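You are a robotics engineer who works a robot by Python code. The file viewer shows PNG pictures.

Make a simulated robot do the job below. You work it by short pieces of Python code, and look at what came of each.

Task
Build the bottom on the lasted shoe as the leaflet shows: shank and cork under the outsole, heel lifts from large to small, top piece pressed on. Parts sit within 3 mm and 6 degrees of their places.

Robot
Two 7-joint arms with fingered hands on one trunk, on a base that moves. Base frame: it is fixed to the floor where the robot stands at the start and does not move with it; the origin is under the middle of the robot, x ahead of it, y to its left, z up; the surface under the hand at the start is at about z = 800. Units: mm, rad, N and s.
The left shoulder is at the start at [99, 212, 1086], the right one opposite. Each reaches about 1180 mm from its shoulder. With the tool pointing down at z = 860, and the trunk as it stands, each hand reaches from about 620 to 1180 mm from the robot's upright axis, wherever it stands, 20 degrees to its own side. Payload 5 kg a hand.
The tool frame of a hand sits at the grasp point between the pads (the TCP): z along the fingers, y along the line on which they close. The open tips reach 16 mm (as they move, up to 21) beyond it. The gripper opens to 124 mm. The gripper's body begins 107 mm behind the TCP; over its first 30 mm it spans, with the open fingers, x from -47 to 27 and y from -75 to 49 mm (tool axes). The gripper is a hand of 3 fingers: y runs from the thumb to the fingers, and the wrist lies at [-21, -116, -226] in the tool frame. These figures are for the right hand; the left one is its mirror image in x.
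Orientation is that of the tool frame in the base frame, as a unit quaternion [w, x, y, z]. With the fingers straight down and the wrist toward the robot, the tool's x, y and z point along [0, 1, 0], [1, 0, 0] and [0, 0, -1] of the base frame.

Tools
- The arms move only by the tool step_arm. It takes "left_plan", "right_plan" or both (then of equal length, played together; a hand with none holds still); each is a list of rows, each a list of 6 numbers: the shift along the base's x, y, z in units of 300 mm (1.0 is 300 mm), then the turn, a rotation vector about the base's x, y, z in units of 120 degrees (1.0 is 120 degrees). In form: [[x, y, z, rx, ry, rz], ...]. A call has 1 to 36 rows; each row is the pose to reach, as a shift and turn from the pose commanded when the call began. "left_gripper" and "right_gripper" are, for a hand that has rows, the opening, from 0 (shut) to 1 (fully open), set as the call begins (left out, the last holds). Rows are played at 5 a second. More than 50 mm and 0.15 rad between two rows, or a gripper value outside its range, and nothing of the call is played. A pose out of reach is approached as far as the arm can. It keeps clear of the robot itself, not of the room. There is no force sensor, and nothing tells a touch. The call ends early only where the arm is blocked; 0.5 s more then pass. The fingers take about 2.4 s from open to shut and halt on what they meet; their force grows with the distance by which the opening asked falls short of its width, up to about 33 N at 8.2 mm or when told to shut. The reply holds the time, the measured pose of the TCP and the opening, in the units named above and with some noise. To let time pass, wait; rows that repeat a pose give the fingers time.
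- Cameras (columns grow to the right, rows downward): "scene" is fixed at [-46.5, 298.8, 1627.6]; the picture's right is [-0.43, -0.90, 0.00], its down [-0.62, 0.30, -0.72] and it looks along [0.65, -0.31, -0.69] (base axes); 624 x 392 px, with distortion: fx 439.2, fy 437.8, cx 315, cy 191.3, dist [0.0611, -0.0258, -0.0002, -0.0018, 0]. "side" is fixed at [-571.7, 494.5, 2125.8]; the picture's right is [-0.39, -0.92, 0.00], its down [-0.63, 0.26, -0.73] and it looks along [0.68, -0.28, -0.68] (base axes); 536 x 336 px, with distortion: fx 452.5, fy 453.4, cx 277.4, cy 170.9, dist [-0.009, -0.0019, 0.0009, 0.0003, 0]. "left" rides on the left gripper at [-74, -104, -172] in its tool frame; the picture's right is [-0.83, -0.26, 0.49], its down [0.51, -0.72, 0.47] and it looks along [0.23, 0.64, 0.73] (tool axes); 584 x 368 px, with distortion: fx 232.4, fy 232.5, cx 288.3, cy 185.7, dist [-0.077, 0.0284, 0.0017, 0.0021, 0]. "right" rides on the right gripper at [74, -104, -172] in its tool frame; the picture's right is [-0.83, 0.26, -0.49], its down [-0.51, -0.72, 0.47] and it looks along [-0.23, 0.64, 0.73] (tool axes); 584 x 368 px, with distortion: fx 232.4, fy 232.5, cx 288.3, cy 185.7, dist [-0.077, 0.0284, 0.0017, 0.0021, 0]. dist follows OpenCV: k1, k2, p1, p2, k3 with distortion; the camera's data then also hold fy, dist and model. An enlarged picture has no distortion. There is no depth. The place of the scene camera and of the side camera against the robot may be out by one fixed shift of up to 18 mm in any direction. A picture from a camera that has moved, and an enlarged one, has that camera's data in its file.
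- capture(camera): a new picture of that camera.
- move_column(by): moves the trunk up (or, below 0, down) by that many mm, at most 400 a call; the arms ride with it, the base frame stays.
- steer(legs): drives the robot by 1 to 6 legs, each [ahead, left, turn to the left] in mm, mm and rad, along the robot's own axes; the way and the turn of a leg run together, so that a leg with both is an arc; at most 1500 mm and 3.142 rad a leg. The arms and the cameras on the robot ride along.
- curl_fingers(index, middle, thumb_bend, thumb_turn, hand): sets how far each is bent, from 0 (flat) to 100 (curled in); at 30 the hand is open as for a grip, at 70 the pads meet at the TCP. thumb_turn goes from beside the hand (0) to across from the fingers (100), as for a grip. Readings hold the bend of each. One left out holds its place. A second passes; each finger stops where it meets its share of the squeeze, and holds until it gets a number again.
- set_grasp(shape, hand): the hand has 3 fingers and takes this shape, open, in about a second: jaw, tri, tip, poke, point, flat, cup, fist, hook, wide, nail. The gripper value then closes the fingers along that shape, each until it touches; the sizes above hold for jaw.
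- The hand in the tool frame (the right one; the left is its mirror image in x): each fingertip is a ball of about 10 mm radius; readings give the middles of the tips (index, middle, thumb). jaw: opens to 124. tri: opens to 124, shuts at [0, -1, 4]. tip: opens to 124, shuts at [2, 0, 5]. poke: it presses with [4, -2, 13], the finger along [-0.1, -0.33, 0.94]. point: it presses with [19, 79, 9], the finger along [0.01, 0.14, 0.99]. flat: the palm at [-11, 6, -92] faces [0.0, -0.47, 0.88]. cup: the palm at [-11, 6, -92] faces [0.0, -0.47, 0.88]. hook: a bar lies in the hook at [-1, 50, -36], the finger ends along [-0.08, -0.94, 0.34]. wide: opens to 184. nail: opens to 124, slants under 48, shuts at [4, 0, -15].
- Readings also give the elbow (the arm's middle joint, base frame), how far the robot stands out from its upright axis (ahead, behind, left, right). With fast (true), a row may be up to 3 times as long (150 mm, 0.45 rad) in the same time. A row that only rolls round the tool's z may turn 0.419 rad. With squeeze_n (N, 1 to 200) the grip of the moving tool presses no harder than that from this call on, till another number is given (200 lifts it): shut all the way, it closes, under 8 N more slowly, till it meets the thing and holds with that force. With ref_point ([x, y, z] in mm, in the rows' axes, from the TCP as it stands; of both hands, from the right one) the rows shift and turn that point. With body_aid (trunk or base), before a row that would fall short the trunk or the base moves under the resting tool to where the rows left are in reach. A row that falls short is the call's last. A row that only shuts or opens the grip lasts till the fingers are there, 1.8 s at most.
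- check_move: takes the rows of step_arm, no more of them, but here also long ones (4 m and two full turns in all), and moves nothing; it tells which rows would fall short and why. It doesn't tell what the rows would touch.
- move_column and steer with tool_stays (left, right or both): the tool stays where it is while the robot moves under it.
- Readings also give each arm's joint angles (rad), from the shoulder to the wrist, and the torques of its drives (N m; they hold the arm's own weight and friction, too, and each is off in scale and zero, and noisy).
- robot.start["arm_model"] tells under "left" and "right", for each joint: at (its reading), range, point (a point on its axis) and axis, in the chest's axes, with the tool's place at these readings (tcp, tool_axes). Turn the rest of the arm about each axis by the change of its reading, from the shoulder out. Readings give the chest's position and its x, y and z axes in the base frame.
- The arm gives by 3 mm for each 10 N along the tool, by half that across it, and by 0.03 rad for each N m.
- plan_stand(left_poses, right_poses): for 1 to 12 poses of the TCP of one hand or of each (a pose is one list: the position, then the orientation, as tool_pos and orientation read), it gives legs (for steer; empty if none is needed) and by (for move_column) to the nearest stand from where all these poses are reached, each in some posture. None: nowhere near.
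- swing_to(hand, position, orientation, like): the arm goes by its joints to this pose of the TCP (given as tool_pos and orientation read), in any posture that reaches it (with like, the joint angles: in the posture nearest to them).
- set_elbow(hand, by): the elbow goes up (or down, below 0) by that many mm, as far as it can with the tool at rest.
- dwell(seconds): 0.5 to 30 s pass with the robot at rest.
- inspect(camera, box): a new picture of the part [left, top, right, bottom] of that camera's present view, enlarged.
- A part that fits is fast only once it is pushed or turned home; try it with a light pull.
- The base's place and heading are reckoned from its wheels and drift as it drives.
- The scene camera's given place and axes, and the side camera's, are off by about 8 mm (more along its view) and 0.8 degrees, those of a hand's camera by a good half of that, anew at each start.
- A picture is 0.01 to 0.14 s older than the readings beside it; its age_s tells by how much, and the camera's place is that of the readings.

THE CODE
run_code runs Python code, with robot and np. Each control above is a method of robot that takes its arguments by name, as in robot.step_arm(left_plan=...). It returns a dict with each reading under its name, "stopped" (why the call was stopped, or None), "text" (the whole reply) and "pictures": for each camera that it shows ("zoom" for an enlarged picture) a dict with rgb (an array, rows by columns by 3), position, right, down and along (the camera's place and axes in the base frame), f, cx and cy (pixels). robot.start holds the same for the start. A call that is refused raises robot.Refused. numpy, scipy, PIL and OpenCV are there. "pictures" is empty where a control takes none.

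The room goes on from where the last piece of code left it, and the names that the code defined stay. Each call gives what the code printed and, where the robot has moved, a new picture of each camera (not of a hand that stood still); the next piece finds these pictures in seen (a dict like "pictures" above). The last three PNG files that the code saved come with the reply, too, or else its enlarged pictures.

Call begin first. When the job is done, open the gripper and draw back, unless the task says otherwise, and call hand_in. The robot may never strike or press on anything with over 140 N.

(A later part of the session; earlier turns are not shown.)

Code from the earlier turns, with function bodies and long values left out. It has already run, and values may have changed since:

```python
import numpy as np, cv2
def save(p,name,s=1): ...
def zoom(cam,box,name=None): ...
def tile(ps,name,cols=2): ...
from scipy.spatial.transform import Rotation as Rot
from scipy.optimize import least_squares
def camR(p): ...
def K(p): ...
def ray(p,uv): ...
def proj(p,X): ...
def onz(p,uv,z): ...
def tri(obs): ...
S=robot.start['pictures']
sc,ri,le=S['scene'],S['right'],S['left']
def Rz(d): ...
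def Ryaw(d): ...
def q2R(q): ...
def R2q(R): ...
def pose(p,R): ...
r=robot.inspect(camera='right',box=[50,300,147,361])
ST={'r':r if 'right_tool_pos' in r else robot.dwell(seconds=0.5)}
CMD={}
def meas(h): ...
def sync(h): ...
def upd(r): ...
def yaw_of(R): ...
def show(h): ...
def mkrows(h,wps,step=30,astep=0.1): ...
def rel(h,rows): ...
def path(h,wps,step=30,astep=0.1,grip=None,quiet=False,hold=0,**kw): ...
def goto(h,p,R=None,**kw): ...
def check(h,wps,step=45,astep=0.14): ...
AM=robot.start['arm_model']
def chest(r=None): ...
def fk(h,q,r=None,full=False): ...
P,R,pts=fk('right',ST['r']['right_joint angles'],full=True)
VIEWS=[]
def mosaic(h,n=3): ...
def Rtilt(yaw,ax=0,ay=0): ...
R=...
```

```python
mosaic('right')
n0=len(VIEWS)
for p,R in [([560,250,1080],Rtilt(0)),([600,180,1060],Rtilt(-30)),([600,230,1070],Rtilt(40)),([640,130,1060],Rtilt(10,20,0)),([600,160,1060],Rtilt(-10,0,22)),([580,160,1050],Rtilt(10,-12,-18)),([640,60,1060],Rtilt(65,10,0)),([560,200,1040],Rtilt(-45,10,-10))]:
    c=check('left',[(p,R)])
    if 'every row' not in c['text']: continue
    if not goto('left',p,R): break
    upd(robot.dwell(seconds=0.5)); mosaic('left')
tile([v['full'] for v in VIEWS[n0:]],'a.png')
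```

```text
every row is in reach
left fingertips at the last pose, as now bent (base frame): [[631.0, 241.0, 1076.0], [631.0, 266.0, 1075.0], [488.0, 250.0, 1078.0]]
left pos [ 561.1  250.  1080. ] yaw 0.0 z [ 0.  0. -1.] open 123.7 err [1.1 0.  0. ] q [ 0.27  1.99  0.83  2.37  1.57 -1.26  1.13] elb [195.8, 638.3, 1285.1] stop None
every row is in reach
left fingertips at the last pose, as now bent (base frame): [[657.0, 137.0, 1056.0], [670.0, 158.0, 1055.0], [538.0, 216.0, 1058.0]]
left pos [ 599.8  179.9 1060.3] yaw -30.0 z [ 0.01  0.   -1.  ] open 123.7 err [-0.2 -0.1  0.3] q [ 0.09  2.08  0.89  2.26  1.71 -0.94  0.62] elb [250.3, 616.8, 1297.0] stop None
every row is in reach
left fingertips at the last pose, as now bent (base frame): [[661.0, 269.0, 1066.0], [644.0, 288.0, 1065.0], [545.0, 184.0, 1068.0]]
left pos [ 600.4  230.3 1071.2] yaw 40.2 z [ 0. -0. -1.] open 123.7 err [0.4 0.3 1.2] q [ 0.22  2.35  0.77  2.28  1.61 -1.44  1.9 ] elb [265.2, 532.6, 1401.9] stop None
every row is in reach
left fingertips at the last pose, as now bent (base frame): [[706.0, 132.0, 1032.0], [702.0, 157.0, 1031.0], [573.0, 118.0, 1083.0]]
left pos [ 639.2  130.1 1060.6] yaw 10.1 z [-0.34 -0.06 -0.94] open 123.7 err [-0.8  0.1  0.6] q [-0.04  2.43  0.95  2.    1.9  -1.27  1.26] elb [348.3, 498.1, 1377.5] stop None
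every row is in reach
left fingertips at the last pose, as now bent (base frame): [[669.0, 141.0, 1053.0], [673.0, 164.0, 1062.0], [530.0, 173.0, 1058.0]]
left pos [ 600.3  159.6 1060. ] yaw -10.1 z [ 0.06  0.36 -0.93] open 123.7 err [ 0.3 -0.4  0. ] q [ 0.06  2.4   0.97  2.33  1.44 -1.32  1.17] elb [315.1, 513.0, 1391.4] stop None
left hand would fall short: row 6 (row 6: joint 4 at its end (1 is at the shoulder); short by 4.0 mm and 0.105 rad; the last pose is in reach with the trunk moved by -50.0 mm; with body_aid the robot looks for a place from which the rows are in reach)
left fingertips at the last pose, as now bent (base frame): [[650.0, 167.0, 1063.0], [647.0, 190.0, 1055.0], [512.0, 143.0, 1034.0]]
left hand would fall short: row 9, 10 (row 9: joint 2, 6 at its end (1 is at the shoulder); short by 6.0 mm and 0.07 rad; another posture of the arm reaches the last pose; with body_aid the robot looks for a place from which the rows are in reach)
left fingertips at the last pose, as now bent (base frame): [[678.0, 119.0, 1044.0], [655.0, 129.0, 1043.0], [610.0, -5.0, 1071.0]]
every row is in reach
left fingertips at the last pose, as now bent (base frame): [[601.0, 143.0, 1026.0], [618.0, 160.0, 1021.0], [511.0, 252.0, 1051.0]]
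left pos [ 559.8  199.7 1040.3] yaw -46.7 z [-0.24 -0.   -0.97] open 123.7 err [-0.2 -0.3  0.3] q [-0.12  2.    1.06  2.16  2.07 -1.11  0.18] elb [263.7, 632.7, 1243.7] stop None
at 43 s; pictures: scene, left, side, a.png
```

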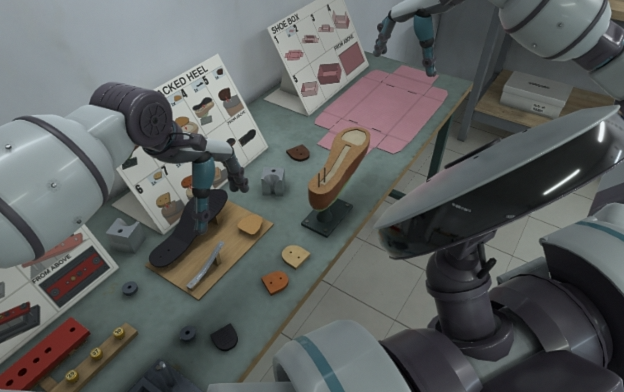

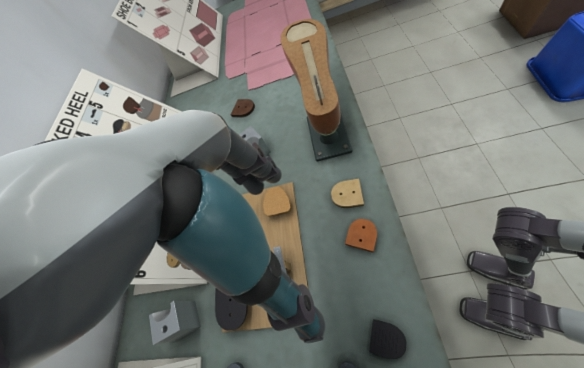

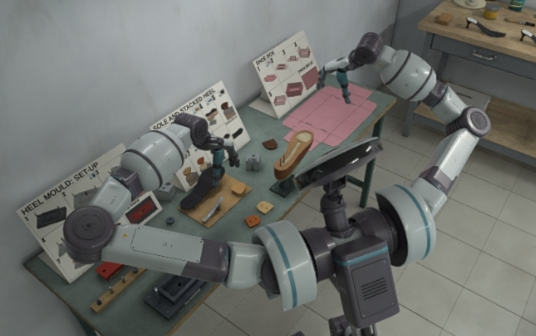

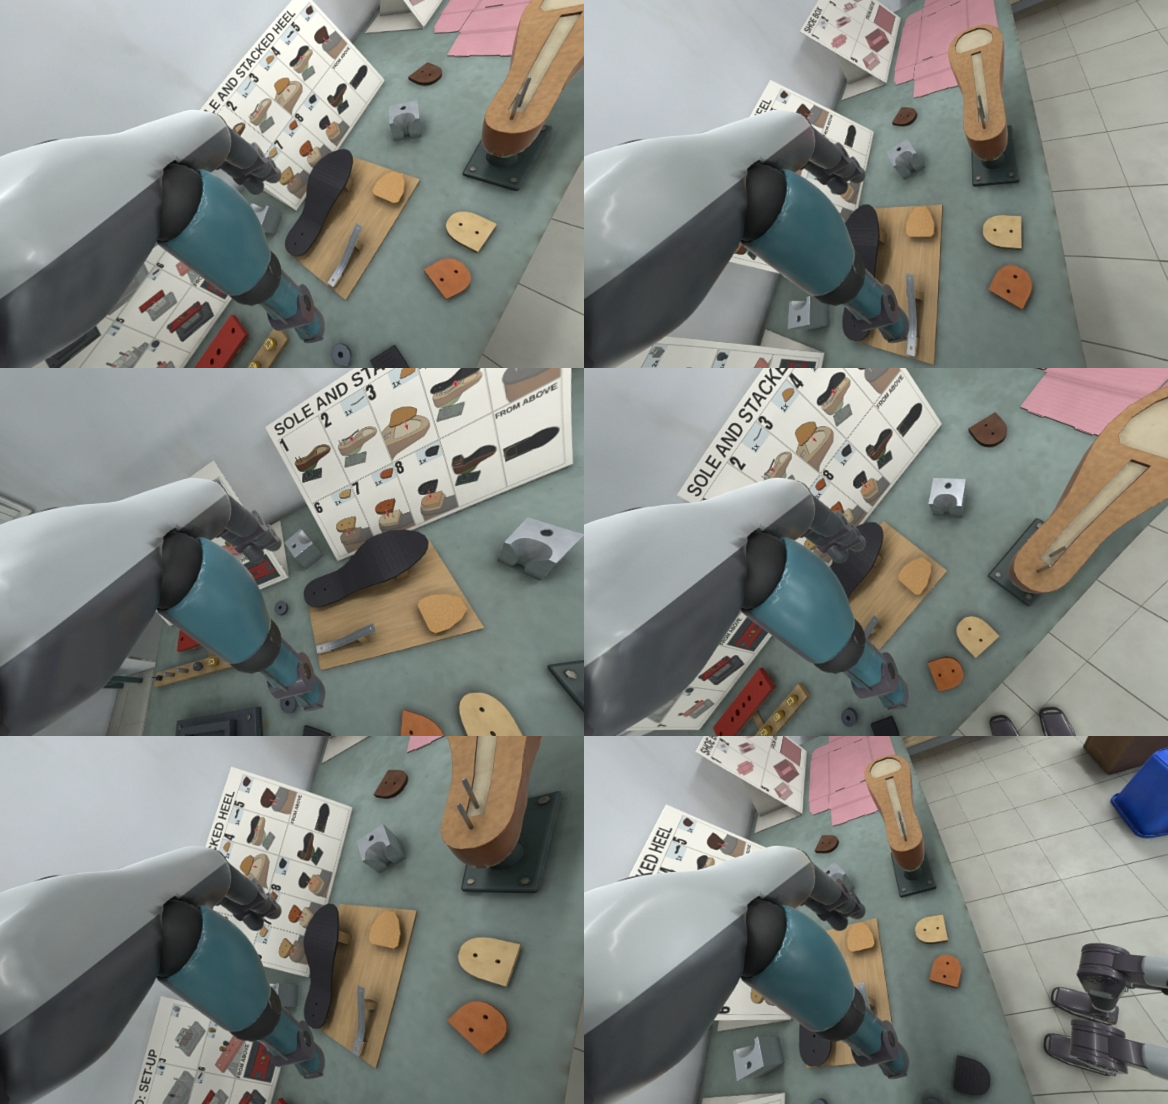

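```python
import pickle
pickle.dump(VIEWS,open('views.pkl','wb'))
LC=np.array([tri([(ri,a),(sc,b)])[0] for a,b in [((24,13),(85,127)),((270,89),(218,54)),((240,193),(268,148)),((50,181),(163,235))]]);print(LC)
def plane(o,u,v,w,h,res): return dict(o=np.array(o,float),u=np.array(u,float),v=np.array(v,float),w=int(w/res),h=int(h/res),res=res)
u=LC[1]-LC[0];u/=np.linalg.norm(u);v=LC[3]-LC[0];v-=u*(u@v);v/=np.linalg.norm(v)
PL=[plane(LC[0]-10*u-10*v,u,v,440,300,0.5)]
a=np.array([np.cos(np.radians(-59)),np.sin(np.radians(-59)),0]);n=np.array([-a[1],a[0],0])
PL.append(plane(np.array([325,277,805])-a*100+n*440,a,-n,1100,440,0.5))
def rect(zs,pl):
    jj,ii=np.meshgrid(np.arange(pl['w']),np.arange(pl['h']))
    X=pl['o']+pl['res']*(jj[...,None]*pl['u']+ii[...,None]*pl['v'])
    out=np.zeros((pl['h'],pl['w'],3),np.uint8); best=np.zeros((pl['h'],pl['w']))
    for p in zs:
        c=(X-p['position'])@camR(p); z=np.maximum(c[...,2],1e-3)
        x=(p['f']*c[...,0]/z+p['cx']).astype(np.float32);y=(p['f']*c[...,1]/z+p['cy']).astype(np.float32)
        H,W=p['rgb'].shape[:2]
        m=np.minimum(np.minimum(x,W-1-x),np.minimum(y,H-1-y))*(c[...,2]>1)
        im=cv2.remap(p['rgb'],np.clip(x,-5,2000),np.clip(y,-5,2000),cv2.INTER_CUBIC)
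        k=m>best; out[k]=im[k]; best[k]=m[k]
    return out,best>0
RECT=[[rect(v['z'],pl) for pl in PL] for v in VIEWS]
tile([RECT[i][0][0][::2,::2] for i in range(len(VIEWS))],'a.png',4)
tile([RECT[i][1][0][::3,::3] for i in (0,2,4,7,10,13)],'b.png',2)
```

```text
[[ 899.61  403.08 1051.75]
 [1147.47   32.33 1035.57]
 [1003.27  -47.53  766.05]
 [ 768.48  326.74  785.17]]
at 43 s; pictures: a.png, b.png
```

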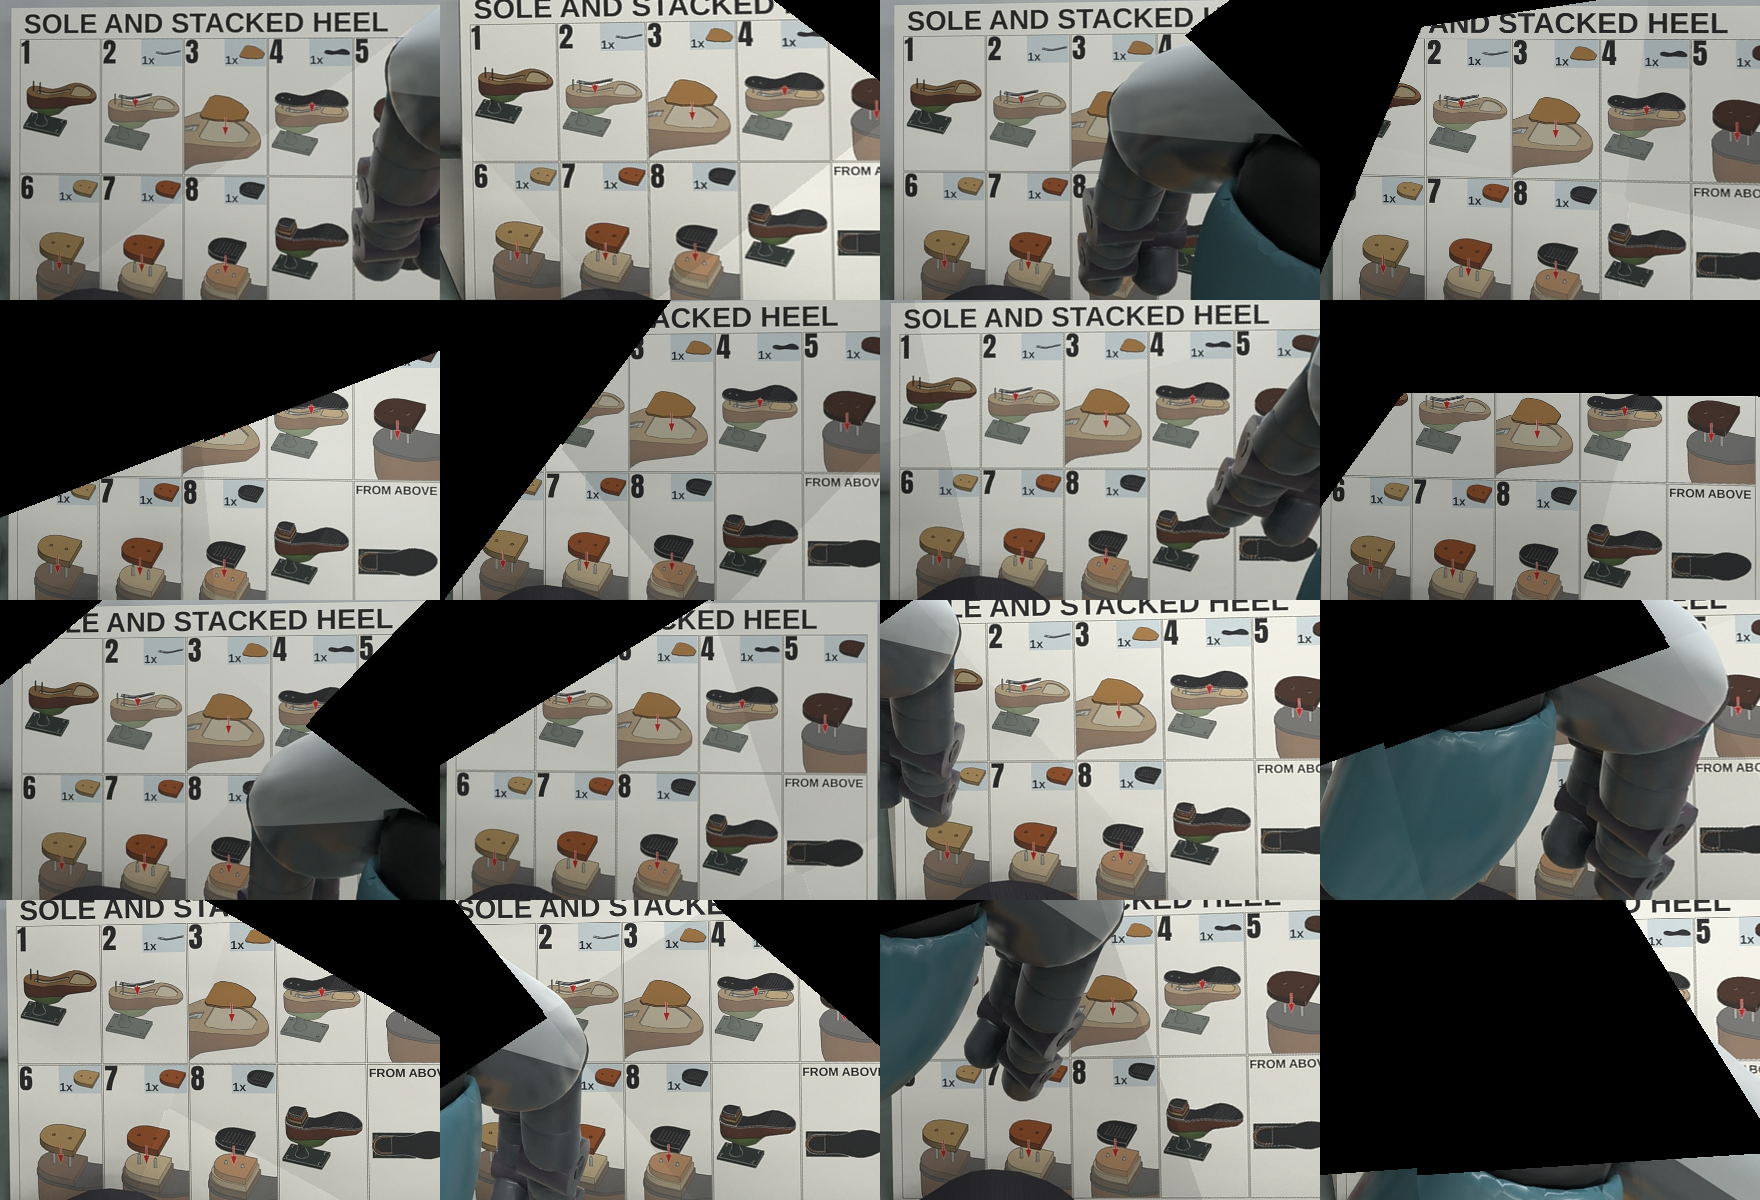

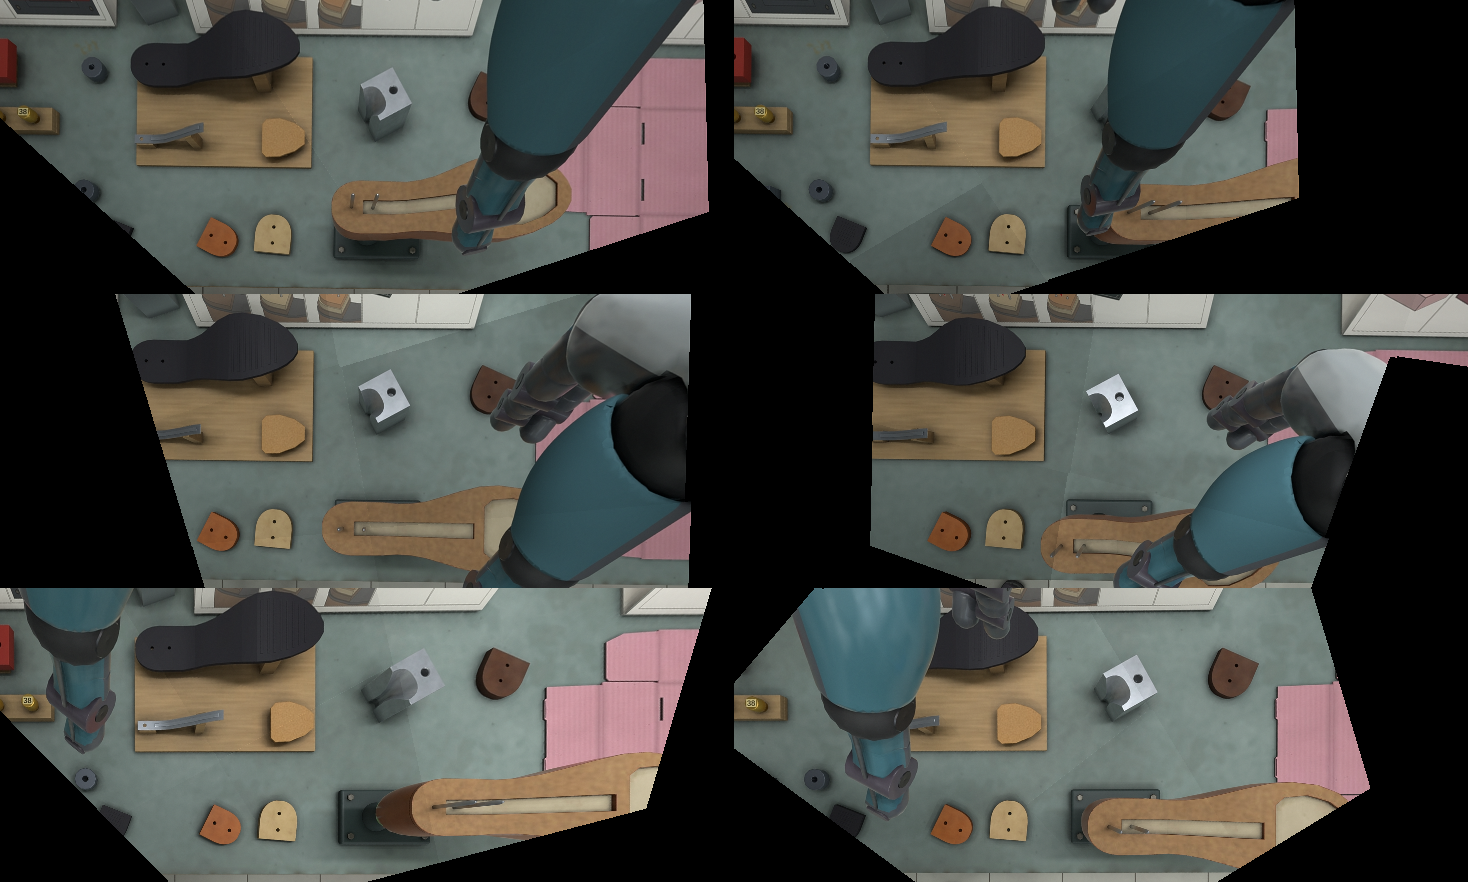

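```python
sift=cv2.SIFT_create(contrastThreshold=0.03)
def feats(im,mask,pl):
    m=cv2.erode(mask.astype(np.uint8)*255,np.ones((15,15),np.uint8))
    g=cv2.cvtColor(im,cv2.COLOR_RGB2GRAY)
    kp=sift.detect(g,m); seen_=set(); k2=[]
    for k in kp:
        key=(round(k.pt[0],1),round(k.pt[1],1))
        if key in seen_ or k.size<3 or k.size>30: continue
        seen_.add(key); k.angle=0; k2.append(k)
    if not k2: return np.zeros((0,2)),np.zeros((0,128),np.float32)
    kp,d=sift.compute(g,k2)
    return np.array([k.pt for k in kp])-0.25,d
def build_tracks(VIEWS,RECT,PL,rad):
    tracks=[]
    for pi,pl in enumerate(PL):
        F=[feats(*RECT[i][pi],pl) for i in range(len(VIEWS))]
        par={}
        def find(x):
            while par.setdefault(x,x)!=x: x=par[x]
            return x
        for i in range(len(F)):
            for j in range(i):
                (pa,da),(pb,db)=F[i],F[j]
                if len(pa)<2 or len(pb)<2: continue
                D=np.sqrt(np.maximum((da**2).sum(1)[:,None]+(db**2).sum(1)[None]-2*da@db.T,0))
                D[np.linalg.norm(pa[:,None]-pb[None],axis=2)*pl['res']>rad[pi]]=1e4
                b=D.argmin(1);s=np.sort(D,1)
                for k in np.where((s[:,0]<150)&(s[:,0]<0.6*s[:,1])&(D.argmin(0)[b]==np.arange(len(pa))))[0]:
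                    par[find((i,k))]=find((j,b[k]))
        G={}
        for x in list(par): G.setdefault(find(x),[]).append(x)
        for g in G.values():
            if len(g)>=4 and len(set(i for i,k in g))==len(g):
                t=[]
                for i,k in g:
                    X=pl['o']+pl['res']*(F[i][0][k][0]*pl['u']+F[i][0][k][1]*pl['v'])
                    p=VIEWS[i]['z'][0]; c=(X-p['position'])@camR(p); t.append((i,c/np.linalg.norm(c)))
                tracks.append((pi,t))
    return tracks
TR=build_tracks(VIEWS,RECT,PL,[35,14]); print(len(TR),sum(1 for t in TR if t[0]==1))
def setup(TR):
    ti=np.array([k for k,(pi,t) in enumerate(TR) for _ in t]);vi=np.array([i for pi,t in TR for i,c in t]);cc=np.array([c for pi,t in TR for i,c in t]);return ti,vi,cc
CP=np.array([v['z'][0]['position'] for v in VIEWS]);CR=np.array([camR(v['z'][0]) for v in VIEWS]);HI=np.array([v['h']=='left' for v in VIEWS]).astype(int)
def resid(x,ti,vi,cc,ret=False,per=False):
    e=x[:12].reshape(2,6)[HI].copy()
    if per: e=e+x[12:].reshape(-1,6)
    P=CP+np.einsum('vij,vj->vi',CR,e[:,:3]); R=CR@Rot.from_rotvec(e[:,3:]/1000).as_matrix()
    d=np.einsum('nij,nj->ni',R[vi],cc); M=np.eye(3)-d[:,:,None]*d[:,None,:]
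    A=np.zeros((ti.max()+1,3,3));b=np.zeros((ti.max()+1,3));np.add.at(A,ti,M);np.add.at(b,ti,np.einsum('nij,nj->ni',M,P[vi]))
    X=np.linalg.solve(A+1e-9*np.eye(3),b[...,None])[...,0]
    w=X[ti]-P[vi]; r=np.einsum('nij,nj->ni',M,w)/np.linalg.norm(w,axis=1,keepdims=True)*1000
    if ret: return r,X
    if per: return np.r_[r.ravel(),x[12:]*0.5]
    return r.ravel()
T2=TR
x=np.zeros(12)
for thr in (6,3,2,1.5):
    ti,vi,cc=setup(T2)
    s=least_squares(resid,x,args=(ti,vi,cc),loss='soft_l1',f_scale=0.5);x=s.x
    r,X=resid(x,ti,vi,cc,True);e=np.linalg.norm(r,axis=1)
    print(len(T2),x,'med mrad',np.median(e))
    bad=set(ti[e>thr]); T2=[t for k,t in enumerate(T2) if k not in bad]
print([ (int((vi==i).sum()),round(float(np.median(e[vi==i])),2)) for i in range(len(VIEWS))])
ti,vi,cc=setup(T2); s2=least_squares(resid,np.r_[x,np.zeros(6*len(VIEWS))],args=(ti,vi,cc),kwargs=dict(per=True),loss='soft_l1',f_scale=0.5)
print(s2.x.reshape(-1,6)); r,_=resid(s2.x,ti,vi,cc,True,True);print(np.median(np.linalg.norm(r,axis=1)))
```

```text
619 80
619 [ 3.98 -4.06 -4.19 -1.28  1.27 -7.    2.86 -1.62  6.02 -8.13  6.04 10.24] med mrad 1.6381387325481012
601 [ 4.05 -4.08 -4.17 -1.29  1.16 -7.11  2.84 -1.65  5.96 -8.26  6.07 10.29] med mrad 1.6084105218929472
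302 [ 4.32 -4.01 -4.14 -1.68  1.11 -7.51  3.41 -1.39  5.68 -8.2   5.38  9.9 ] med mrad 1.370952548001731
75 [ 3.48 -3.78 -3.63 -1.24  2.7  -7.39  2.61 -0.99  5.86 -7.68  6.31 10.87] med mrad 0.9361528164973236
numpy/_core/fromnumeric.py:3860: RuntimeWarning: Mean of empty slice.
  return _methods._mean(a, axis=axis, dtype=dtype,
numpy/_core/_methods.py:144: RuntimeWarning: invalid value encountered in scalar divide
  ret = ret.dtype.type(ret / rcount)
[(31, 1.02), (40, 0.7), (0, nan), (32, 0.57), (3, 1.6), (29, 1.02), (16, 2.0), (2, 2.14), (23, 0.61), (33, 0.43), (46, 1.29), (26, 0.94), (11, 0.56), (18, 1.48), (34, 1.36), (15, 0.98)]
[[ 2.27 -2.53 -3.92  1.51  3.68 -8.07]
 [ 3.17  2.52  7.37 -1.76  6.    8.16]
 [ 0.03 -0.34 -0.24  0.24  0.04 -0.11]
 [ 0.27  0.74  0.49 -0.41  0.16  1.07]
 [ 0.    0.   -0.    0.    0.   -0.  ]
 [ 0.24 -0.11  0.4   0.03  0.11 -0.07]
 [-0.    0.   -0.   -0.   -0.    0.  ]
 [ 0.92  0.49 -0.12 -0.32  0.09  0.56]
 [-0.46  0.72  0.26 -0.41 -0.27 -0.04]
 [-0.   -0.   -0.   -0.   -0.   -0.  ]
 [-0.53 -0.39 -0.31  0.25 -0.12 -0.09]
 [-0.05 -0.23  0.02  0.19  0.15 -0.19]
 [-0.34  0.02  0.42 -0.11 -0.37 -0.39]
 [ 0.05  0.3   0.2  -0.35 -0.01  0.34]
 [ 0.08 -0.41 -0.32  0.18  0.14 -0.16]
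 [ 0.22 -0.18  0.28 -0.01  0.04 -0.1 ]
 [ 0.03 -0.42 -0.73  0.44  0.13 -0.02]
 [-0.33  0.04 -0.44  0.25 -0.12 -0.45]]
0.16248458898306378
at 43 s; pictures: none, as the robot has not moved
```

```python
def resid2(x,ti,vi,cc,w=1.0,useK=True,ret=False):
    k=x[-4:].reshape(2,2)[HI[vi]]
    c=cc/cc[:,2:]; r2=(c[:,:2]**2).sum(1)
    if useK: c=np.c_[c[:,:2]*(1+k[:,0]/1000+k[:,1]/1000*r2)[:,None],np.ones(len(c))]
    c=c/np.linalg.norm(c,axis=1,keepdims=True)
    if ret: return resid(x[:-4],ti,vi,c,True,True)
    r,_=resid(x[:-4],ti,vi,c,True,True)
    return np.r_[r.ravel(),x[12:-4]*w,x[-4:]*0.01]
for useK in (False,True):
    T2=TR; xx=np.r_[x,np.zeros(6*len(VIEWS)),np.zeros(4)]
    for thr in (2,1,1):
        ti,vi,cc=setup(T2)
        s=least_squares(resid2,xx,args=(ti,vi,cc,0.6,useK),loss='soft_l1',f_scale=0.4,max_nfev=15);xx=s.x
        r,X=resid2(xx,ti,vi,cc,0.6,useK,True);e=np.linalg.norm(r,axis=1)
        bad=set(ti[e>thr]); T2=[t for k,t in enumerate(T2) if k not in bad]
    print(useK,len(T2),np.median(e),xx[-4:]); print(xx[:-4].reshape(-1,6))
    if not useK: x0k=xx.copy()
```

```text
False 515 0.14079905087981243 [0. 0. 0. 0.]
[[ 1.89 -2.73 -4.95  3.49  4.01 -6.97]
 [ 2.13  1.8   6.73 -1.55  5.74  8.57]
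 [ 0.34  0.   -0.21  0.68  0.35 -0.59]
 [ 0.76  0.88  0.3  -0.1   0.04  0.36]
 [-0.39  0.65  1.1  -0.47 -2.08  0.25]
 [ 0.52 -0.17  0.03 -1.24  1.41  0.01]
 [-0.41 -0.51 -0.48  0.01 -0.97  0.71]
 [ 1.92  0.64  0.12 -1.19  0.36  1.2 ]
 [-0.34  1.21 -0.64 -0.27 -0.44 -0.67]
 [-0.19 -0.69  0.15  1.8   0.91 -0.18]
 [-0.24 -0.54 -0.32  0.3   0.16  0.01]
 [ 0.05 -0.04  0.67  0.53 -0.43 -0.25]
 [-0.16  0.3   0.25  0.53 -0.6  -0.55]
 [ 0.19  0.03  0.61 -0.52 -0.06 -0.02]
 [ 0.   -0.68 -0.6   0.56  0.18  0.53]
 [-0.72  0.03  0.39 -0.55  1.53  1.56]
 [-0.19 -0.12 -0.31  0.47 -0.3  -0.33]
 [ 0.15 -0.3  -1.07 -0.34 -0.04 -1.53]]
True 512 0.1379428726401331 [-0.96  0.32  0.49  0.57]
[[ 1.96 -2.76 -5.53  3.78  4.2  -6.83]
 [ 1.97  1.8   6.7  -1.48  5.57  8.74]
 [ 0.33  0.06 -0.37  0.74  0.41 -0.61]
 [ 0.66  0.87  0.32 -0.13 -0.15  0.45]
 [-0.46  0.64  0.99 -0.39 -2.04  0.26]
 [ 0.62 -0.08  0.2  -1.    0.82  0.37]
 [-0.31 -0.52 -0.47 -0.05 -1.13  0.61]
 [ 1.94  0.79  0.19 -1.05  0.44  1.35]
 [-0.41  1.29 -0.76 -0.01 -0.46 -0.68]
 [-0.14 -0.9   0.23  1.49  0.66 -0.38]
 [-0.16 -0.52 -0.39  0.26 -0.02 -0.1 ]
 [-0.07 -0.2   0.49  0.17 -0.1  -0.29]
 [-0.22  0.26  0.22  0.48 -0.6  -0.53]
 [ 0.17  0.08  0.58 -0.41  0.09  0.02]
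 [ 0.04 -0.93 -0.59  0.41 -0.02  0.45]
 [-0.68 -0.02  0.36 -0.55  1.54  1.43]
 [-0.23 -0.12 -0.26  0.43 -0.28 -0.4 ]
 [ 0.24 -0.17 -1.06 -0.21  0.18 -1.44]]
at 43 s; pictures: none, as the robot has not moved
```

```python
MOUNT={}
for h in ('left','right'):
    Ts=[];Rs=[]
    for v in VIEWS:
        if v['h']!=h: continue
        P=np.array(v['r'][h+'_tool_pos']);R=q2R(v['r'][h+'_orientation']);p=v['z'][0]
        Ts.append((p['position']-P)@R);Rs.append(R.T@camR(p))
    MOUNT[h]=(np.mean(Ts,0),Rot.from_matrix(Rs).mean().as_matrix()); print(h,MOUNT[h][0],np.std(Ts,0))
per=x0k[12:-4].reshape(-1,6)
for i,v in enumerate(VIEWS):
    h=v['h'];P,R=fk(h,v['r'][h+'_joint angles'],v['r']);p=v['z'][0]
    Pc=P+R@MOUNT[h][0];Rc=R@MOUNT[h][1]
    print(h[0],'fk-read',(Pc-p['position'])@CR[i],Rot.from_matrix(CR[i].T@Rc).as_rotvec()*1000,'| BA',per[i],'| world',CR[i]@per[i,:3], v['r']['robot x, y, heading'])
a_=zoom('right',[235,275,325,345]);b_=zoom('right',[275,145,365,210]);c_=zoom('left',[260,275,350,345]);d_=zoom('left',[215,140,305,205])
tile([a_,b_,c_,d_],'a.png')
```

```text
left [ -73.83 -103.62 -172.31] [0.49 0.19 0.68]
right [  73.97 -104.65 -171.26] [0.81 0.9  0.55]
r fk-read [-0.85 -0.39 -1.17] [ 1.06  0.96 -3.18] | BA [ 0.34  0.   -0.21  0.68  0.35 -0.59] | world [ 0.1  -0.22  0.32] [0.0, 0.1, 0.002]
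l fk-read [ 0.25  0.4  -0.01] [-0.76 -1.17 -0.47] | BA [ 0.76  0.88  0.3  -0.1   0.04  0.36] | world [-0.64 -0.11 -1.01] [0.0, 0.1, 0.002]
r fk-read [-1.41  0.13  1.83] [-1.78 -1.56 -1.36] | BA [-0.39  0.65  1.1  -0.47 -2.08  0.25] | world [ 0.26 -0.14 -1.3 ] [0.0, 0.1, 0.002]
r fk-read [ 2.37 -1.46 -2.14] [0.15 1.81 0.07] | BA [ 0.52 -0.17  0.03 -1.24  1.41  0.01] | world [ 0.07 -0.44  0.32] [0.0, 0.1, 0.002]
r fk-read [-0.53 -0.47  0.14] [-1.67 -1.4   0.22] | BA [-0.41 -0.51 -0.48  0.01 -0.97  0.71] | world [-0.03  0.72  0.38] [0.0, 0.1, 0.002]
r fk-read [-0.85  0.77  0.33] [-0.97  1.53 -1.5 ] | BA [ 1.92  0.64  0.12 -1.19  0.36  1.2 ] | world [ 0.64 -1.4   1.32] [0.0, 0.1, 0.002]
r fk-read [-0.39  1.84 -1.58] [ 0.4   0.47 -0.89] | BA [-0.34  1.21 -0.64 -0.27 -0.44 -0.67] | world [-1.17 -0.45 -0.64] [0.0, 0.1, 0.002]
r fk-read [0.02 0.22 2.52] [ 1.61  0.73 -1.72] | BA [-0.19 -0.69  0.15  1.8   0.91 -0.18] | world [ 0.62  0.38 -0.04] [0.0, 0.1, 0.002]
r fk-read [-0.15 -1.37  0.71] [ 0.54  0.72 -0.89] | BA [-0.24 -0.54 -0.32  0.3   0.16  0.01] | world [-0.29  0.5   0.34] [0.0, 0.1, 0.002]
r fk-read [-1.13 -1.52  1.21] [-1.09 -0.04 -2.53] | BA [ 0.05 -0.04  0.67  0.53 -0.43 -0.25] | world [ 0.5  -0.01 -0.44] [0.1, 0.1, 0.002]
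l fk-read [-0.42 -0.38  0.57] [ 0.92 -0.75 -0.36] | BA [-0.16  0.3   0.25  0.53 -0.6  -0.55] | world [-0.02  0.35 -0.25] [0.0, 0.1, 0.002]
l fk-read [-0.67 -0.41  1.03] [-0.62 -0.48 -0.88] | BA [ 0.19  0.03  0.61 -0.52 -0.06 -0.02] | world [ 0.28 -0.16 -0.56] [0.0, 0.1, 0.002]
l fk-read [ 0.37 -0.85 -1.1 ] [1.88 1.36 2.13] | BA [ 0.   -0.68 -0.6   0.56  0.18  0.53] | world [ 0.39 -0.31  0.76] [0.0, 0.1, 0.002]
l fk-read [-1.14 -0.09  0.7 ] [-0.22  0.91  1.66] | BA [-0.72  0.03  0.39 -0.55  1.53  1.56] | world [ 0.28  0.76 -0.08] [0.0, 0.1, 0.002]
l fk-read [ 0.65  0.4  -0.04] [ 1.11 -0.55 -0.59] | BA [-0.19 -0.12 -0.31  0.47 -0.3  -0.33] | world [-0.08 -0.1   0.36] [0.0, 0.1, 0.002]
l fk-read [-0.71 -1.84 -0.7 ] [-0.92 -1.35 -2.38] | BA [ 0.15 -0.3  -1.07 -0.34 -0.04 -1.53] | world [-0.5   0.    1.01] [0.0, 0.1, 0.002]
at 43 s; pictures: a.png
```

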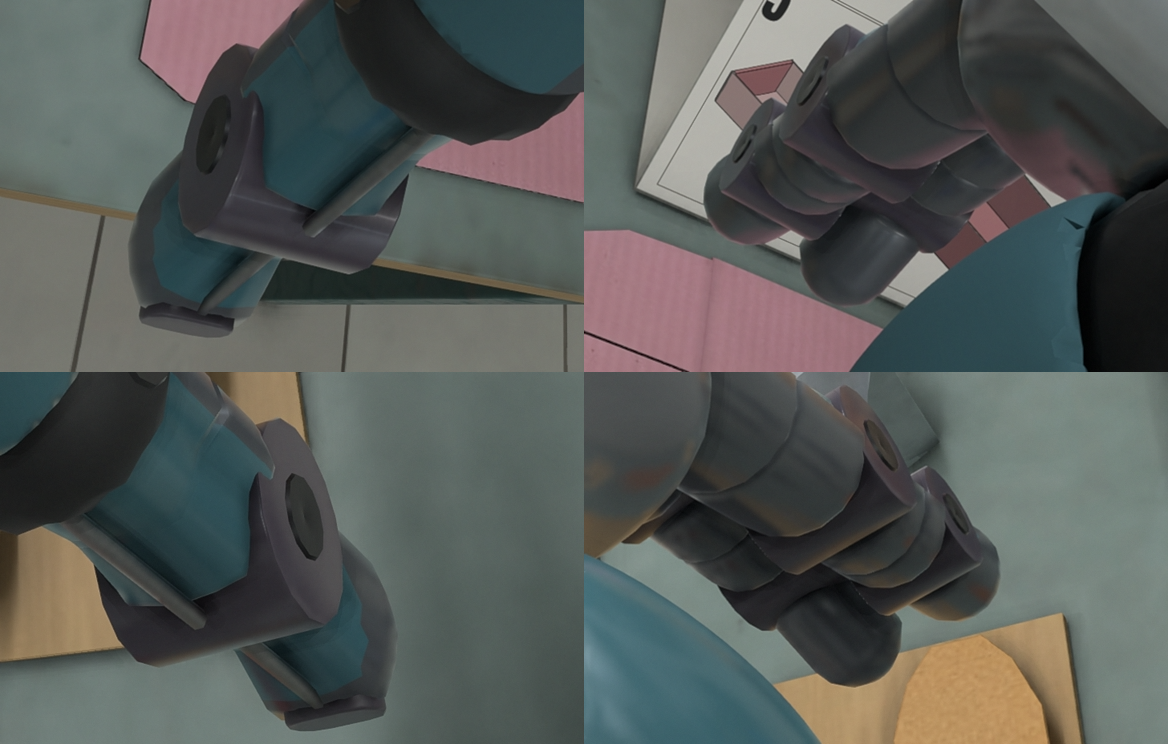

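```python
for i,v in enumerate(VIEWS):
    h=v['h'];P=np.array(v['r'][h+'_tool_pos']);R=q2R(v['r'][h+'_orientation']);p=v['z'][0]
    Pc=P+R@MOUNT[h][0];Rc=R@MOUNT[h][1]
    print(h[0],'tcp-cam',(Pc-p['position'])@CR[i],Rot.from_matrix(CR[i].T@Rc).as_rotvec()*1000,'world',Pc-p['position'],'| BA',per[i], 'spread',np.ptp([z['position'] for z in v['z']]+[v['full']['position']],axis=0))
```

```text
r tcp-cam [ 0.09  0.16 -0.42] [ 0.84  1.63 -1.81] world [-0.26 -0.25  0.27] | BA [ 0.34  0.   -0.21  0.68  0.35 -0.59] spread [0. 0. 0.]
l tcp-cam [0.82 0.46 0.51] [-0.55 -0.04  0.01] world [-0.22 -0.33 -0.99] | BA [ 0.76  0.88  0.3  -0.1   0.04  0.36] spread [0. 0. 0.]
r tcp-cam [ 0.03  0.97 -0.5 ] [-2.03 -2.83 -0.73] world [-0.6  -0.91 -0.08] | BA [-0.39  0.65  1.1  -0.47 -2.08  0.25] spread [0. 0. 0.]
r tcp-cam [ 0.37 -0.59  0.52] [-1.4   1.19 -0.59] world [ 0.68 -0.54  0.08] | BA [ 0.52 -0.17  0.03 -1.24  1.41  0.01] spread [0. 0. 0.]
r tcp-cam [-0.63 -1.11 -0.27] [-1.36 -2.44  2.76] world [0.37 1.23 0.23] | BA [-0.41 -0.51 -0.48  0.01 -0.97  0.71] spread [0. 0. 0.]
r tcp-cam [0.82 1.77 1.01] [0.3  2.23 0.83] world [ 0.34 -2.15 -0.29] | BA [ 1.92  0.64  0.12 -1.19  0.36  1.2 ] spread [0. 0. 0.]
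r tcp-cam [-0.42  0.52 -0.86] [-1.36 -1.21 -1.49] world [-1.09 -0.08 -0.03] | BA [-0.34  1.21 -0.64 -0.27 -0.44 -0.67] spread [0. 0. 0.]
r tcp-cam [ 0.2  -0.17  0.7 ] [ 2.6  -0.81 -0.27] world [ 0.39 -0.22 -0.6 ] | BA [-0.19 -0.69  0.15  1.8   0.91 -0.18] spread [0. 0. 0.]
r tcp-cam [ 0.06  0.03 -1.27] [1.69 2.07 1.4 ] world [-0.6  -0.33  1.07] | BA [-0.24 -0.54 -0.32  0.3   0.16  0.01] spread [0. 0. 0.]
r tcp-cam [-0.52 -1.6   1.07] [ 0.72  0.16 -0.1 ] world [ 1.27  1.51 -0.27] | BA [ 0.05 -0.04  0.67  0.53 -0.43 -0.25] spread [0. 0. 0.]
l tcp-cam [-0.05  0.26  0.4 ] [ 0.36 -0.93 -1.1 ] world [ 0.08  0.27 -0.39] | BA [-0.16  0.3   0.25  0.53 -0.6  -0.55] spread [0. 0. 0.]
l tcp-cam [0.37 0.23 0.15] [-0.46 -0.29  0.6 ] world [-0.22 -0.05 -0.4 ] | BA [ 0.19  0.03  0.61 -0.52 -0.06 -0.02] spread [0. 0. 0.]
l tcp-cam [-0.14 -0.77 -0.85] [ 2.21 -1.25  1.65] world [ 0.35 -0.33  1.05] | BA [ 0.   -0.68 -0.6   0.56  0.18  0.53] spread [0. 0. 0.]
l tcp-cam [-1.11  0.16  0.3 ] [-1.78  2.68  1.48] world [0.23 1.13 0.11] | BA [-0.72  0.03  0.39 -0.55  1.53  1.56] spread [0. 0. 0.]
l tcp-cam [ 0.39 -0.02  0.2 ] [0.7  0.32 0.22] world [ 0.02 -0.15 -0.41] | BA [-0.19 -0.12 -0.31  0.47 -0.3  -0.33] spread [0. 0. 0.]
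l tcp-cam [-0.28 -0.32 -0.72] [-0.48 -0.5  -2.86] world [0.02 0.05 0.83] | BA [ 0.15 -0.3  -1.07 -0.34 -0.04 -1.53] spread [0. 0. 0.]
at 43 s; pictures: none, as the robot has not moved
```

```python
CPg,CRg=CP.copy(),CR.copy()
CP=np.array([np.array(v['r'][v['h']+'_tool_pos'])+q2R(v['r'][v['h']+'_orientation'])@MOUNT[v['h']][0] for v in VIEWS])
CR=np.array([q2R(v['r'][v['h']+'_orientation'])@MOUNT[v['h']][1] for v in VIEWS])
ti,vi,cc=setup(T2)
s=least_squares(resid,x0k[:12],args=(ti,vi,cc),loss='soft_l1',f_scale=0.5);r,X=resid(s.x,ti,vi,cc,True);print(s.x,np.median(np.linalg.norm(r,axis=1)))
s=least_squares(resid2,np.r_[s.x,np.zeros(6*len(VIEWS)+4)],args=(ti,vi,cc,0.6,False),loss='soft_l1',f_scale=0.4,max_nfev=20);xb=s.x
r,X=resid2(xb,ti,vi,cc,0.6,False,True);print(np.median(np.linalg.norm(r,axis=1)));print(xb[:-4].reshape(-1,6))
CAL={}
for k,h in enumerate(('right','left')):
    e=xb[6*k:6*k+6];t,Rm=MOUNT[h];CAL[h]=(t+Rm@e[:3],Rm@Rot.from_rotvec(e[3:]/1000).as_matrix());print(h,CAL[h][0])
Xt=X[[k for k,t in enumerate(T2) if t[0]==1]];print(Xt[np.argsort(Xt[:,2])])
```

```text
[ 2.66 -4.82 -5.13  0.78  3.26 -9.42  2.05  1.8   6.1  -1.6   4.78  9.75] 0.8473063701408712
0.1399204709254265
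[[ 2.53 -2.62 -4.56  3.44  3.3  -6.59]
 [ 2.56  1.12  6.77 -2.17  5.64  8.81]
 [ 0.07  0.09  0.22  0.12 -1.19  1.1 ]
 [ 0.17  0.15 -0.2   0.37 -0.07  0.4 ]
 [-0.22 -0.31  1.35  1.29  0.39  0.71]
 [-0.01  0.1  -0.34 -0.3   0.41 -0.04]
 [ 0.25  0.27 -0.18  0.87  0.97 -2.8 ]
 [ 0.51 -0.71 -0.69 -0.79 -1.4   0.47]
 [ 0.22  0.29  0.09  0.35  0.56  0.59]
 [-0.56 -0.43 -0.46 -0.51  1.56 -0.31]
 [-0.57 -0.21  0.83 -0.78 -1.72 -1.56]
 [ 0.17  1.69 -0.08  0.15 -0.68 -0.34]
 [ 0.03  0.05 -0.07  0.2   0.08  0.59]
 [-0.22 -0.24  0.82 -0.15 -0.   -0.65]
 [ 0.38  0.61  0.04 -1.2   0.95 -1.01]
 [ 0.07 -0.21  0.03  0.63 -0.66  0.04]
 [-0.81 -0.06 -0.42 -0.13 -0.59 -0.39]
 [ 0.12 -0.18  0.03 -0.12  0.43  0.88]]
right [  74.27 -105.02 -177.08]
left [ -73.81 -100.75 -165.56]
[[ 895.25 -207.45  799.47]
 [ 616.52 -184.4   800.44]
 [ 890.58 -208.16  800.86]
 [ 846.96 -236.65  801.33]
 [ 921.35 -191.92  801.76]
 [ 979.05 -251.32  802.31]
 [ 919.57 -191.17  803.31]
 [ 889.77 -208.21  803.38]
 [ 916.4  -192.3   803.65]
 [ 912.34 -190.85  803.72]
 [ 892.25 -205.78  804.17]
 [ 560.01  285.72  804.83]
 [ 809.88  140.29  805.81]
 [ 743.95  101.37  806.09]
 [ 632.66  -15.77  806.87]
 [ 979.93  -38.36  807.42]
 [ 939.22  -85.51  809.44]
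 [ 923.99 -113.28  810.96]
 [ 900.02 -116.14  811.01]
 [ 550.75   50.77  811.07]
 [ 939.68 -137.26  811.11]
 [ 572.34   61.22  811.12]
 [ 512.86  134.91  811.15]
 [ 514.62  110.99  811.18]
 [ 864.94  156.69  814.03]
 [ 643.82  -14.26  814.14]
 [ 852.5   176.7   814.38]
 [ 595.55  -39.82  814.57]
 [ 633.27  413.1   816.52]
 [ 645.47  547.13  816.72]
 [ 580.9   292.19  821.14]
 [ 683.81   90.9   823.3 ]
 [ 664.77  105.03  825.18]
 [ 845.12  204.29  828.46]
 [ 528.01  441.52  832.6 ]
 [ 522.28  450.91  832.6 ]
 [ 521.26  444.31  832.72]
 [ 531.25  443.45  832.73]
 [ 528.27  448.46  832.78]
 [ 767.97    0.27  858.82]
 [ 800.58   18.64  860.8 ]
 [ 781.95    3.16  861.7 ]]
at 43 s; pictures: none, as the robot has not moved
```

```python
def setpose(p,P,R):
    q=dict(p); q['position']=P; q['right'],q['down'],q['along']=R[:,0],R[:,1],R[:,2]; return q
e=xb[:12].reshape(2,6)[HI]+xb[12:-4].reshape(-1,6)
for i,v in enumerate(VIEWS):
    P=CP[i]+CR[i]@e[i,:3];R=CR[i]@Rot.from_rotvec(e[i,3:]/1000).as_matrix()
    v['zc']=[setpose(p,P,R) for p in v['z']]; v['fc']=setpose(v['full'],P,R)
MAPX=X.copy()
def hcam(h):
    P,R=meas(h); return P+R@CAL[h][0],R@CAL[h][1]
FIX={}
def corr(cam,p):
    if cam in CAL: return setpose(p,*hcam(cam))
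    if cam in FIX: return setpose(p,*FIX[cam])
    return p
def look(cam,X,mag=6):
    p=corr(cam,S[cam]); uv=proj(p,X)[0]; H,W=p['rgb'].shape[:2]; w,hh=W/mag/2,H/mag/2
    uv=np.clip(uv,[w,hh],[W-w,H-hh])
    return corr(cam,zoom(cam,np.round([uv[0]-w,uv[1]-hh,uv[0]+w,uv[1]+hh])))
def inview(v,X):
    best=None
    for p in v['zc']:
        if (np.array(X)-p['position'])@p['along']<0: continue
        uv=proj(p,X)[0];H,W=p['rgb'].shape[:2];m=min(uv[0],W-uv[0],uv[1],H-uv[1])
        if m>0 and (best is None or m>best[0]): best=(m,p)
    return best and best[1]
def virt(zs,X,half=40,res=0.2):
    # virtual upright camera at the same place, aimed at X
    P=zs[0]['position'];X=np.array(X,float);d=X-P;L=np.linalg.norm(d);d/=L
    rt=np.cross(d,[0,0,1.]);rt/=np.linalg.norm(rt);dn=np.cross(d,rt)
    hw,hh=(half,half) if np.isscalar(half) else half
    pl=plane(X-hw*rt-hh*dn,rt,dn,2*hw,2*hh,res); im,m=rect(zs,pl)
    return dict(rgb=im,position=P,right=rt,down=dn,along=d,f=L/res,cx=hw/res,cy=hh/res)
def mark(p,Xs,col=(255,0,0),r=3,line=False):
    im=np.ascontiguousarray(p['rgb'].copy());uv=proj(p,Xs)
    if line: cv2.polylines(im,[np.round(uv*16).astype(np.int32)],False,col,1,cv2.LINE_AA,4)
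    else:
        for a in uv: cv2.circle(im,tuple(int(x) for x in np.round(a*16)),r*16,col,1,cv2.LINE_AA,4)
    q=dict(p);q['rgb']=im;return q
def grid(p,step=50,label=None):
    im=np.ascontiguousarray((p['rgb'] if isinstance(p,dict) else p).copy());H,W=im.shape[:2]
    for x_ in range(0,W,step):
        for y_ in range(0,H,step): cv2.drawMarker(im,(x_,y_),(0,255,255),cv2.MARKER_CROSS,5,1)
    if label is not None: cv2.putText(im,str(label),(4,16),0,0.55,(255,255,0),1,cv2.LINE_AA)
    return im
ids=[0,2,4,5,8,9,10,11,13,14,15,7]
V=[virt(VIEWS[i]['zc'],[640,-50,935],40,0.2) for i in ids]
tile([grid(p,50,i) for p,i in zip(V,ids)],'a.png',4)
```

```text
at 43 s; pictures: a.png
```

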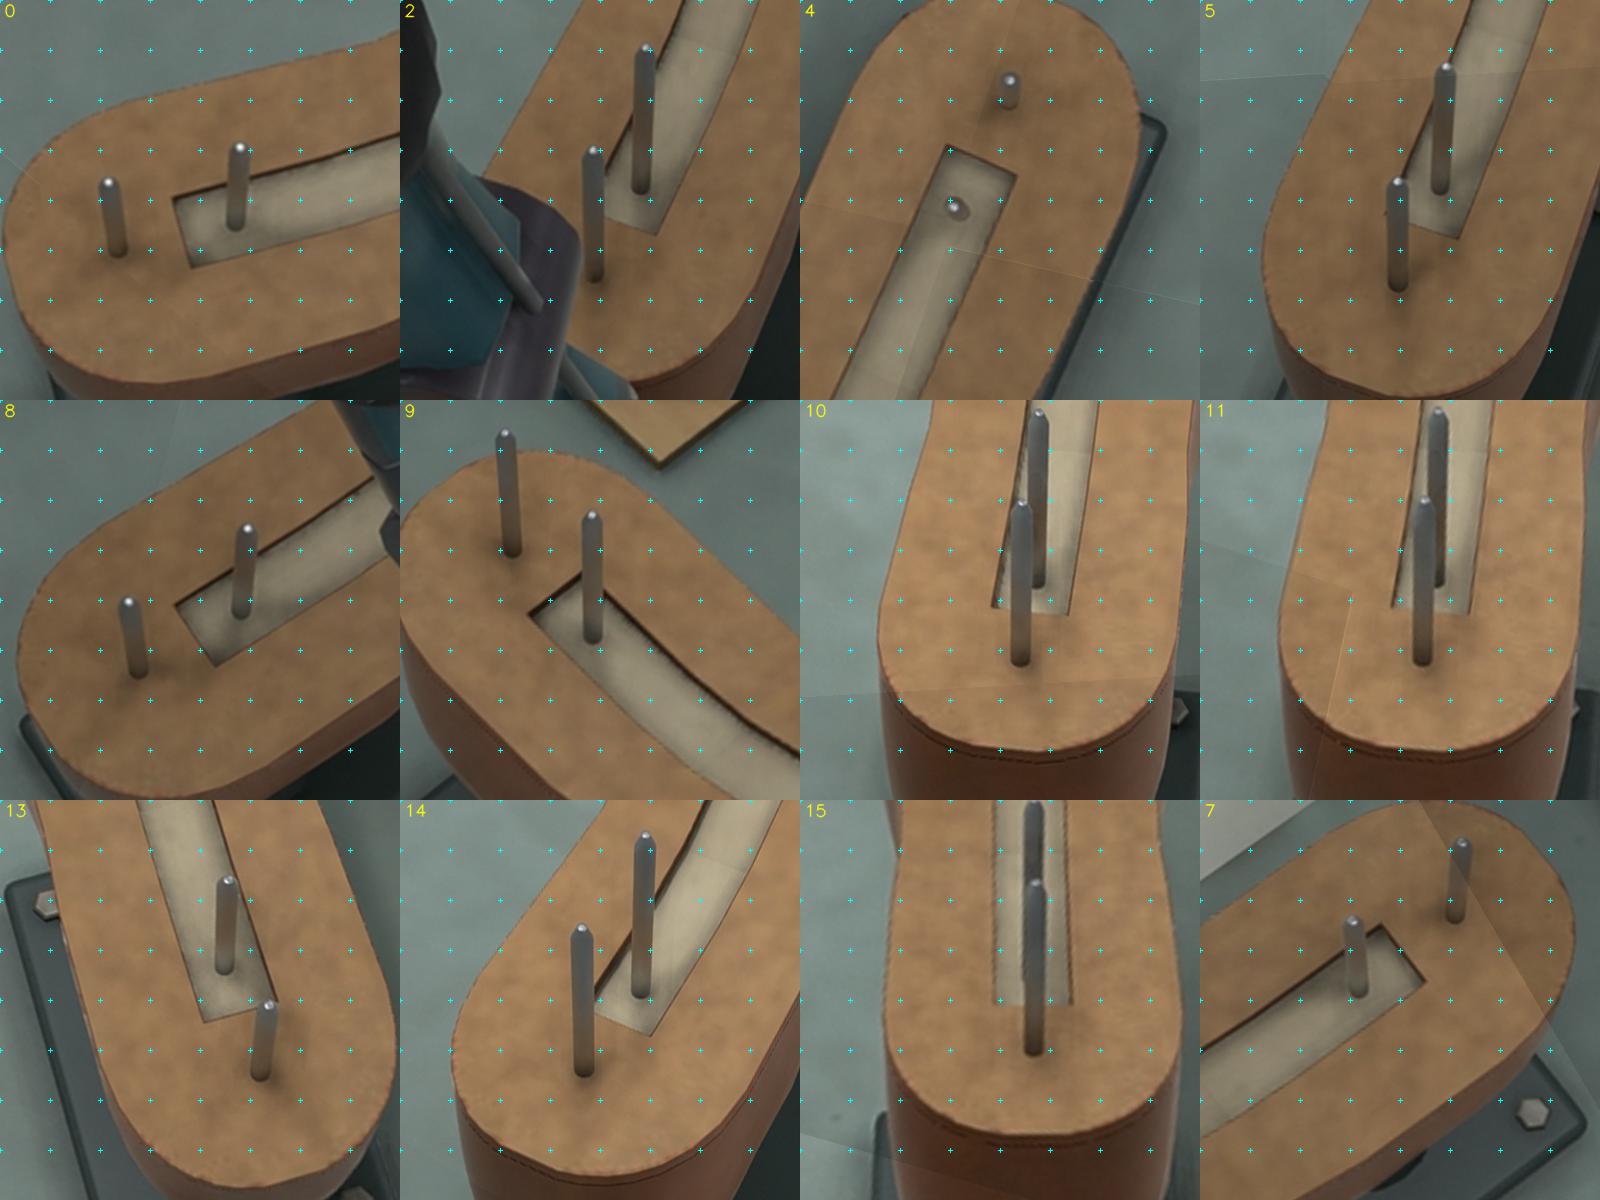

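```python
def ttri(V,cols,pts):
    h,w=V[0]['rgb'].shape[:2]
    return tri([(V[int(y//h)*cols+int(x//w)],(x%w,y%h)) for x,y in pts])
pin1,e1=ttri(V,4,[(108,182),(593,150),(1010,80),(1397,182),(129,602),(505,433),(1021,503),(1424,500),(269,1005),(582,928),(1035,882),(1462,842)])
pin2,e2=ttri(V,4,[(240,147),(645,48),(954,208),(1446,66),(248,528),(592,515),(1039,412),(1439,411),(228,880),(645,835),(1353,920)])
print(pin1,e1,pin2,e2,np.linalg.norm(pin2-pin1),np.degrees(np.arctan2(*(pin2-pin1)[[1,0]])))
print('base1',ttri(V,4,[(118,249),(595,275),(1398,284),(139,670),(513,550),(1020,660),(1422,660),(260,1073),(584,1070),(1455,915)]))
print('base2',ttri(V,4,[(235,222),(641,187),(1440,187),(241,611),(593,637),(224,967),(641,991),(1359,990)]))
gl=ttri(V,4,[(173,197),(1017,176),(174,605),(991,607),(1391,607),(203,1022),(1426,982)]);gr=ttri(V,4,[(191,267),(657,234),(947,144),(1459,238),(216,666),(527,613),(1069,615),(1470,614),(651,1036),(1381,925)]);print(gl,gr)
ids=[0,4,6,9,11,15]
V=[virt(VIEWS[i]['zc'],[722,-185,935],(75,60),0.25) for i in ids]
tile([grid(p,50,i) for p,i in zip(V,ids)],'a.png',3)
```

```text
[624.92 -37.28 981.3 ] [0.1, 0.3, 0.1, 0.2, 0.1, 0.4, 0.2, 0.1, 0.2, 0.2, 0.3, 0.2] [637.13 -57.96 981.31] [0.1, 0.2, 0.4, 0.0, 0.2, 0.3, 0.1, 0.2, 0.2, 0.3, 0.3] 24.019781807934077 -59.446815518178376
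base1 (array([624.85, -37.27, 938.83]), [0.1, 0.3, 0.2, 0.2, 0.1, 0.1, 0.1, 0.2, 0.2, 0.1])
base2 (array([637.12, -58.  , 935.49]), [0.1, 0.3, 0.1, 0.1, 0.3, 0.2, 0.1, 0.1])
(array([638.05, -44.68, 938.72]), [0.3, 0.2, 0.1, 0.0, 0.1, 0.1, 0.2]) (array([624.89, -52.35, 938.98]), [0.2, 0.4, 0.2, 0.2, 0.2, 0.1, 0.3, 0.3, 0.1, 0.4])
at 43 s; pictures: a.png
```

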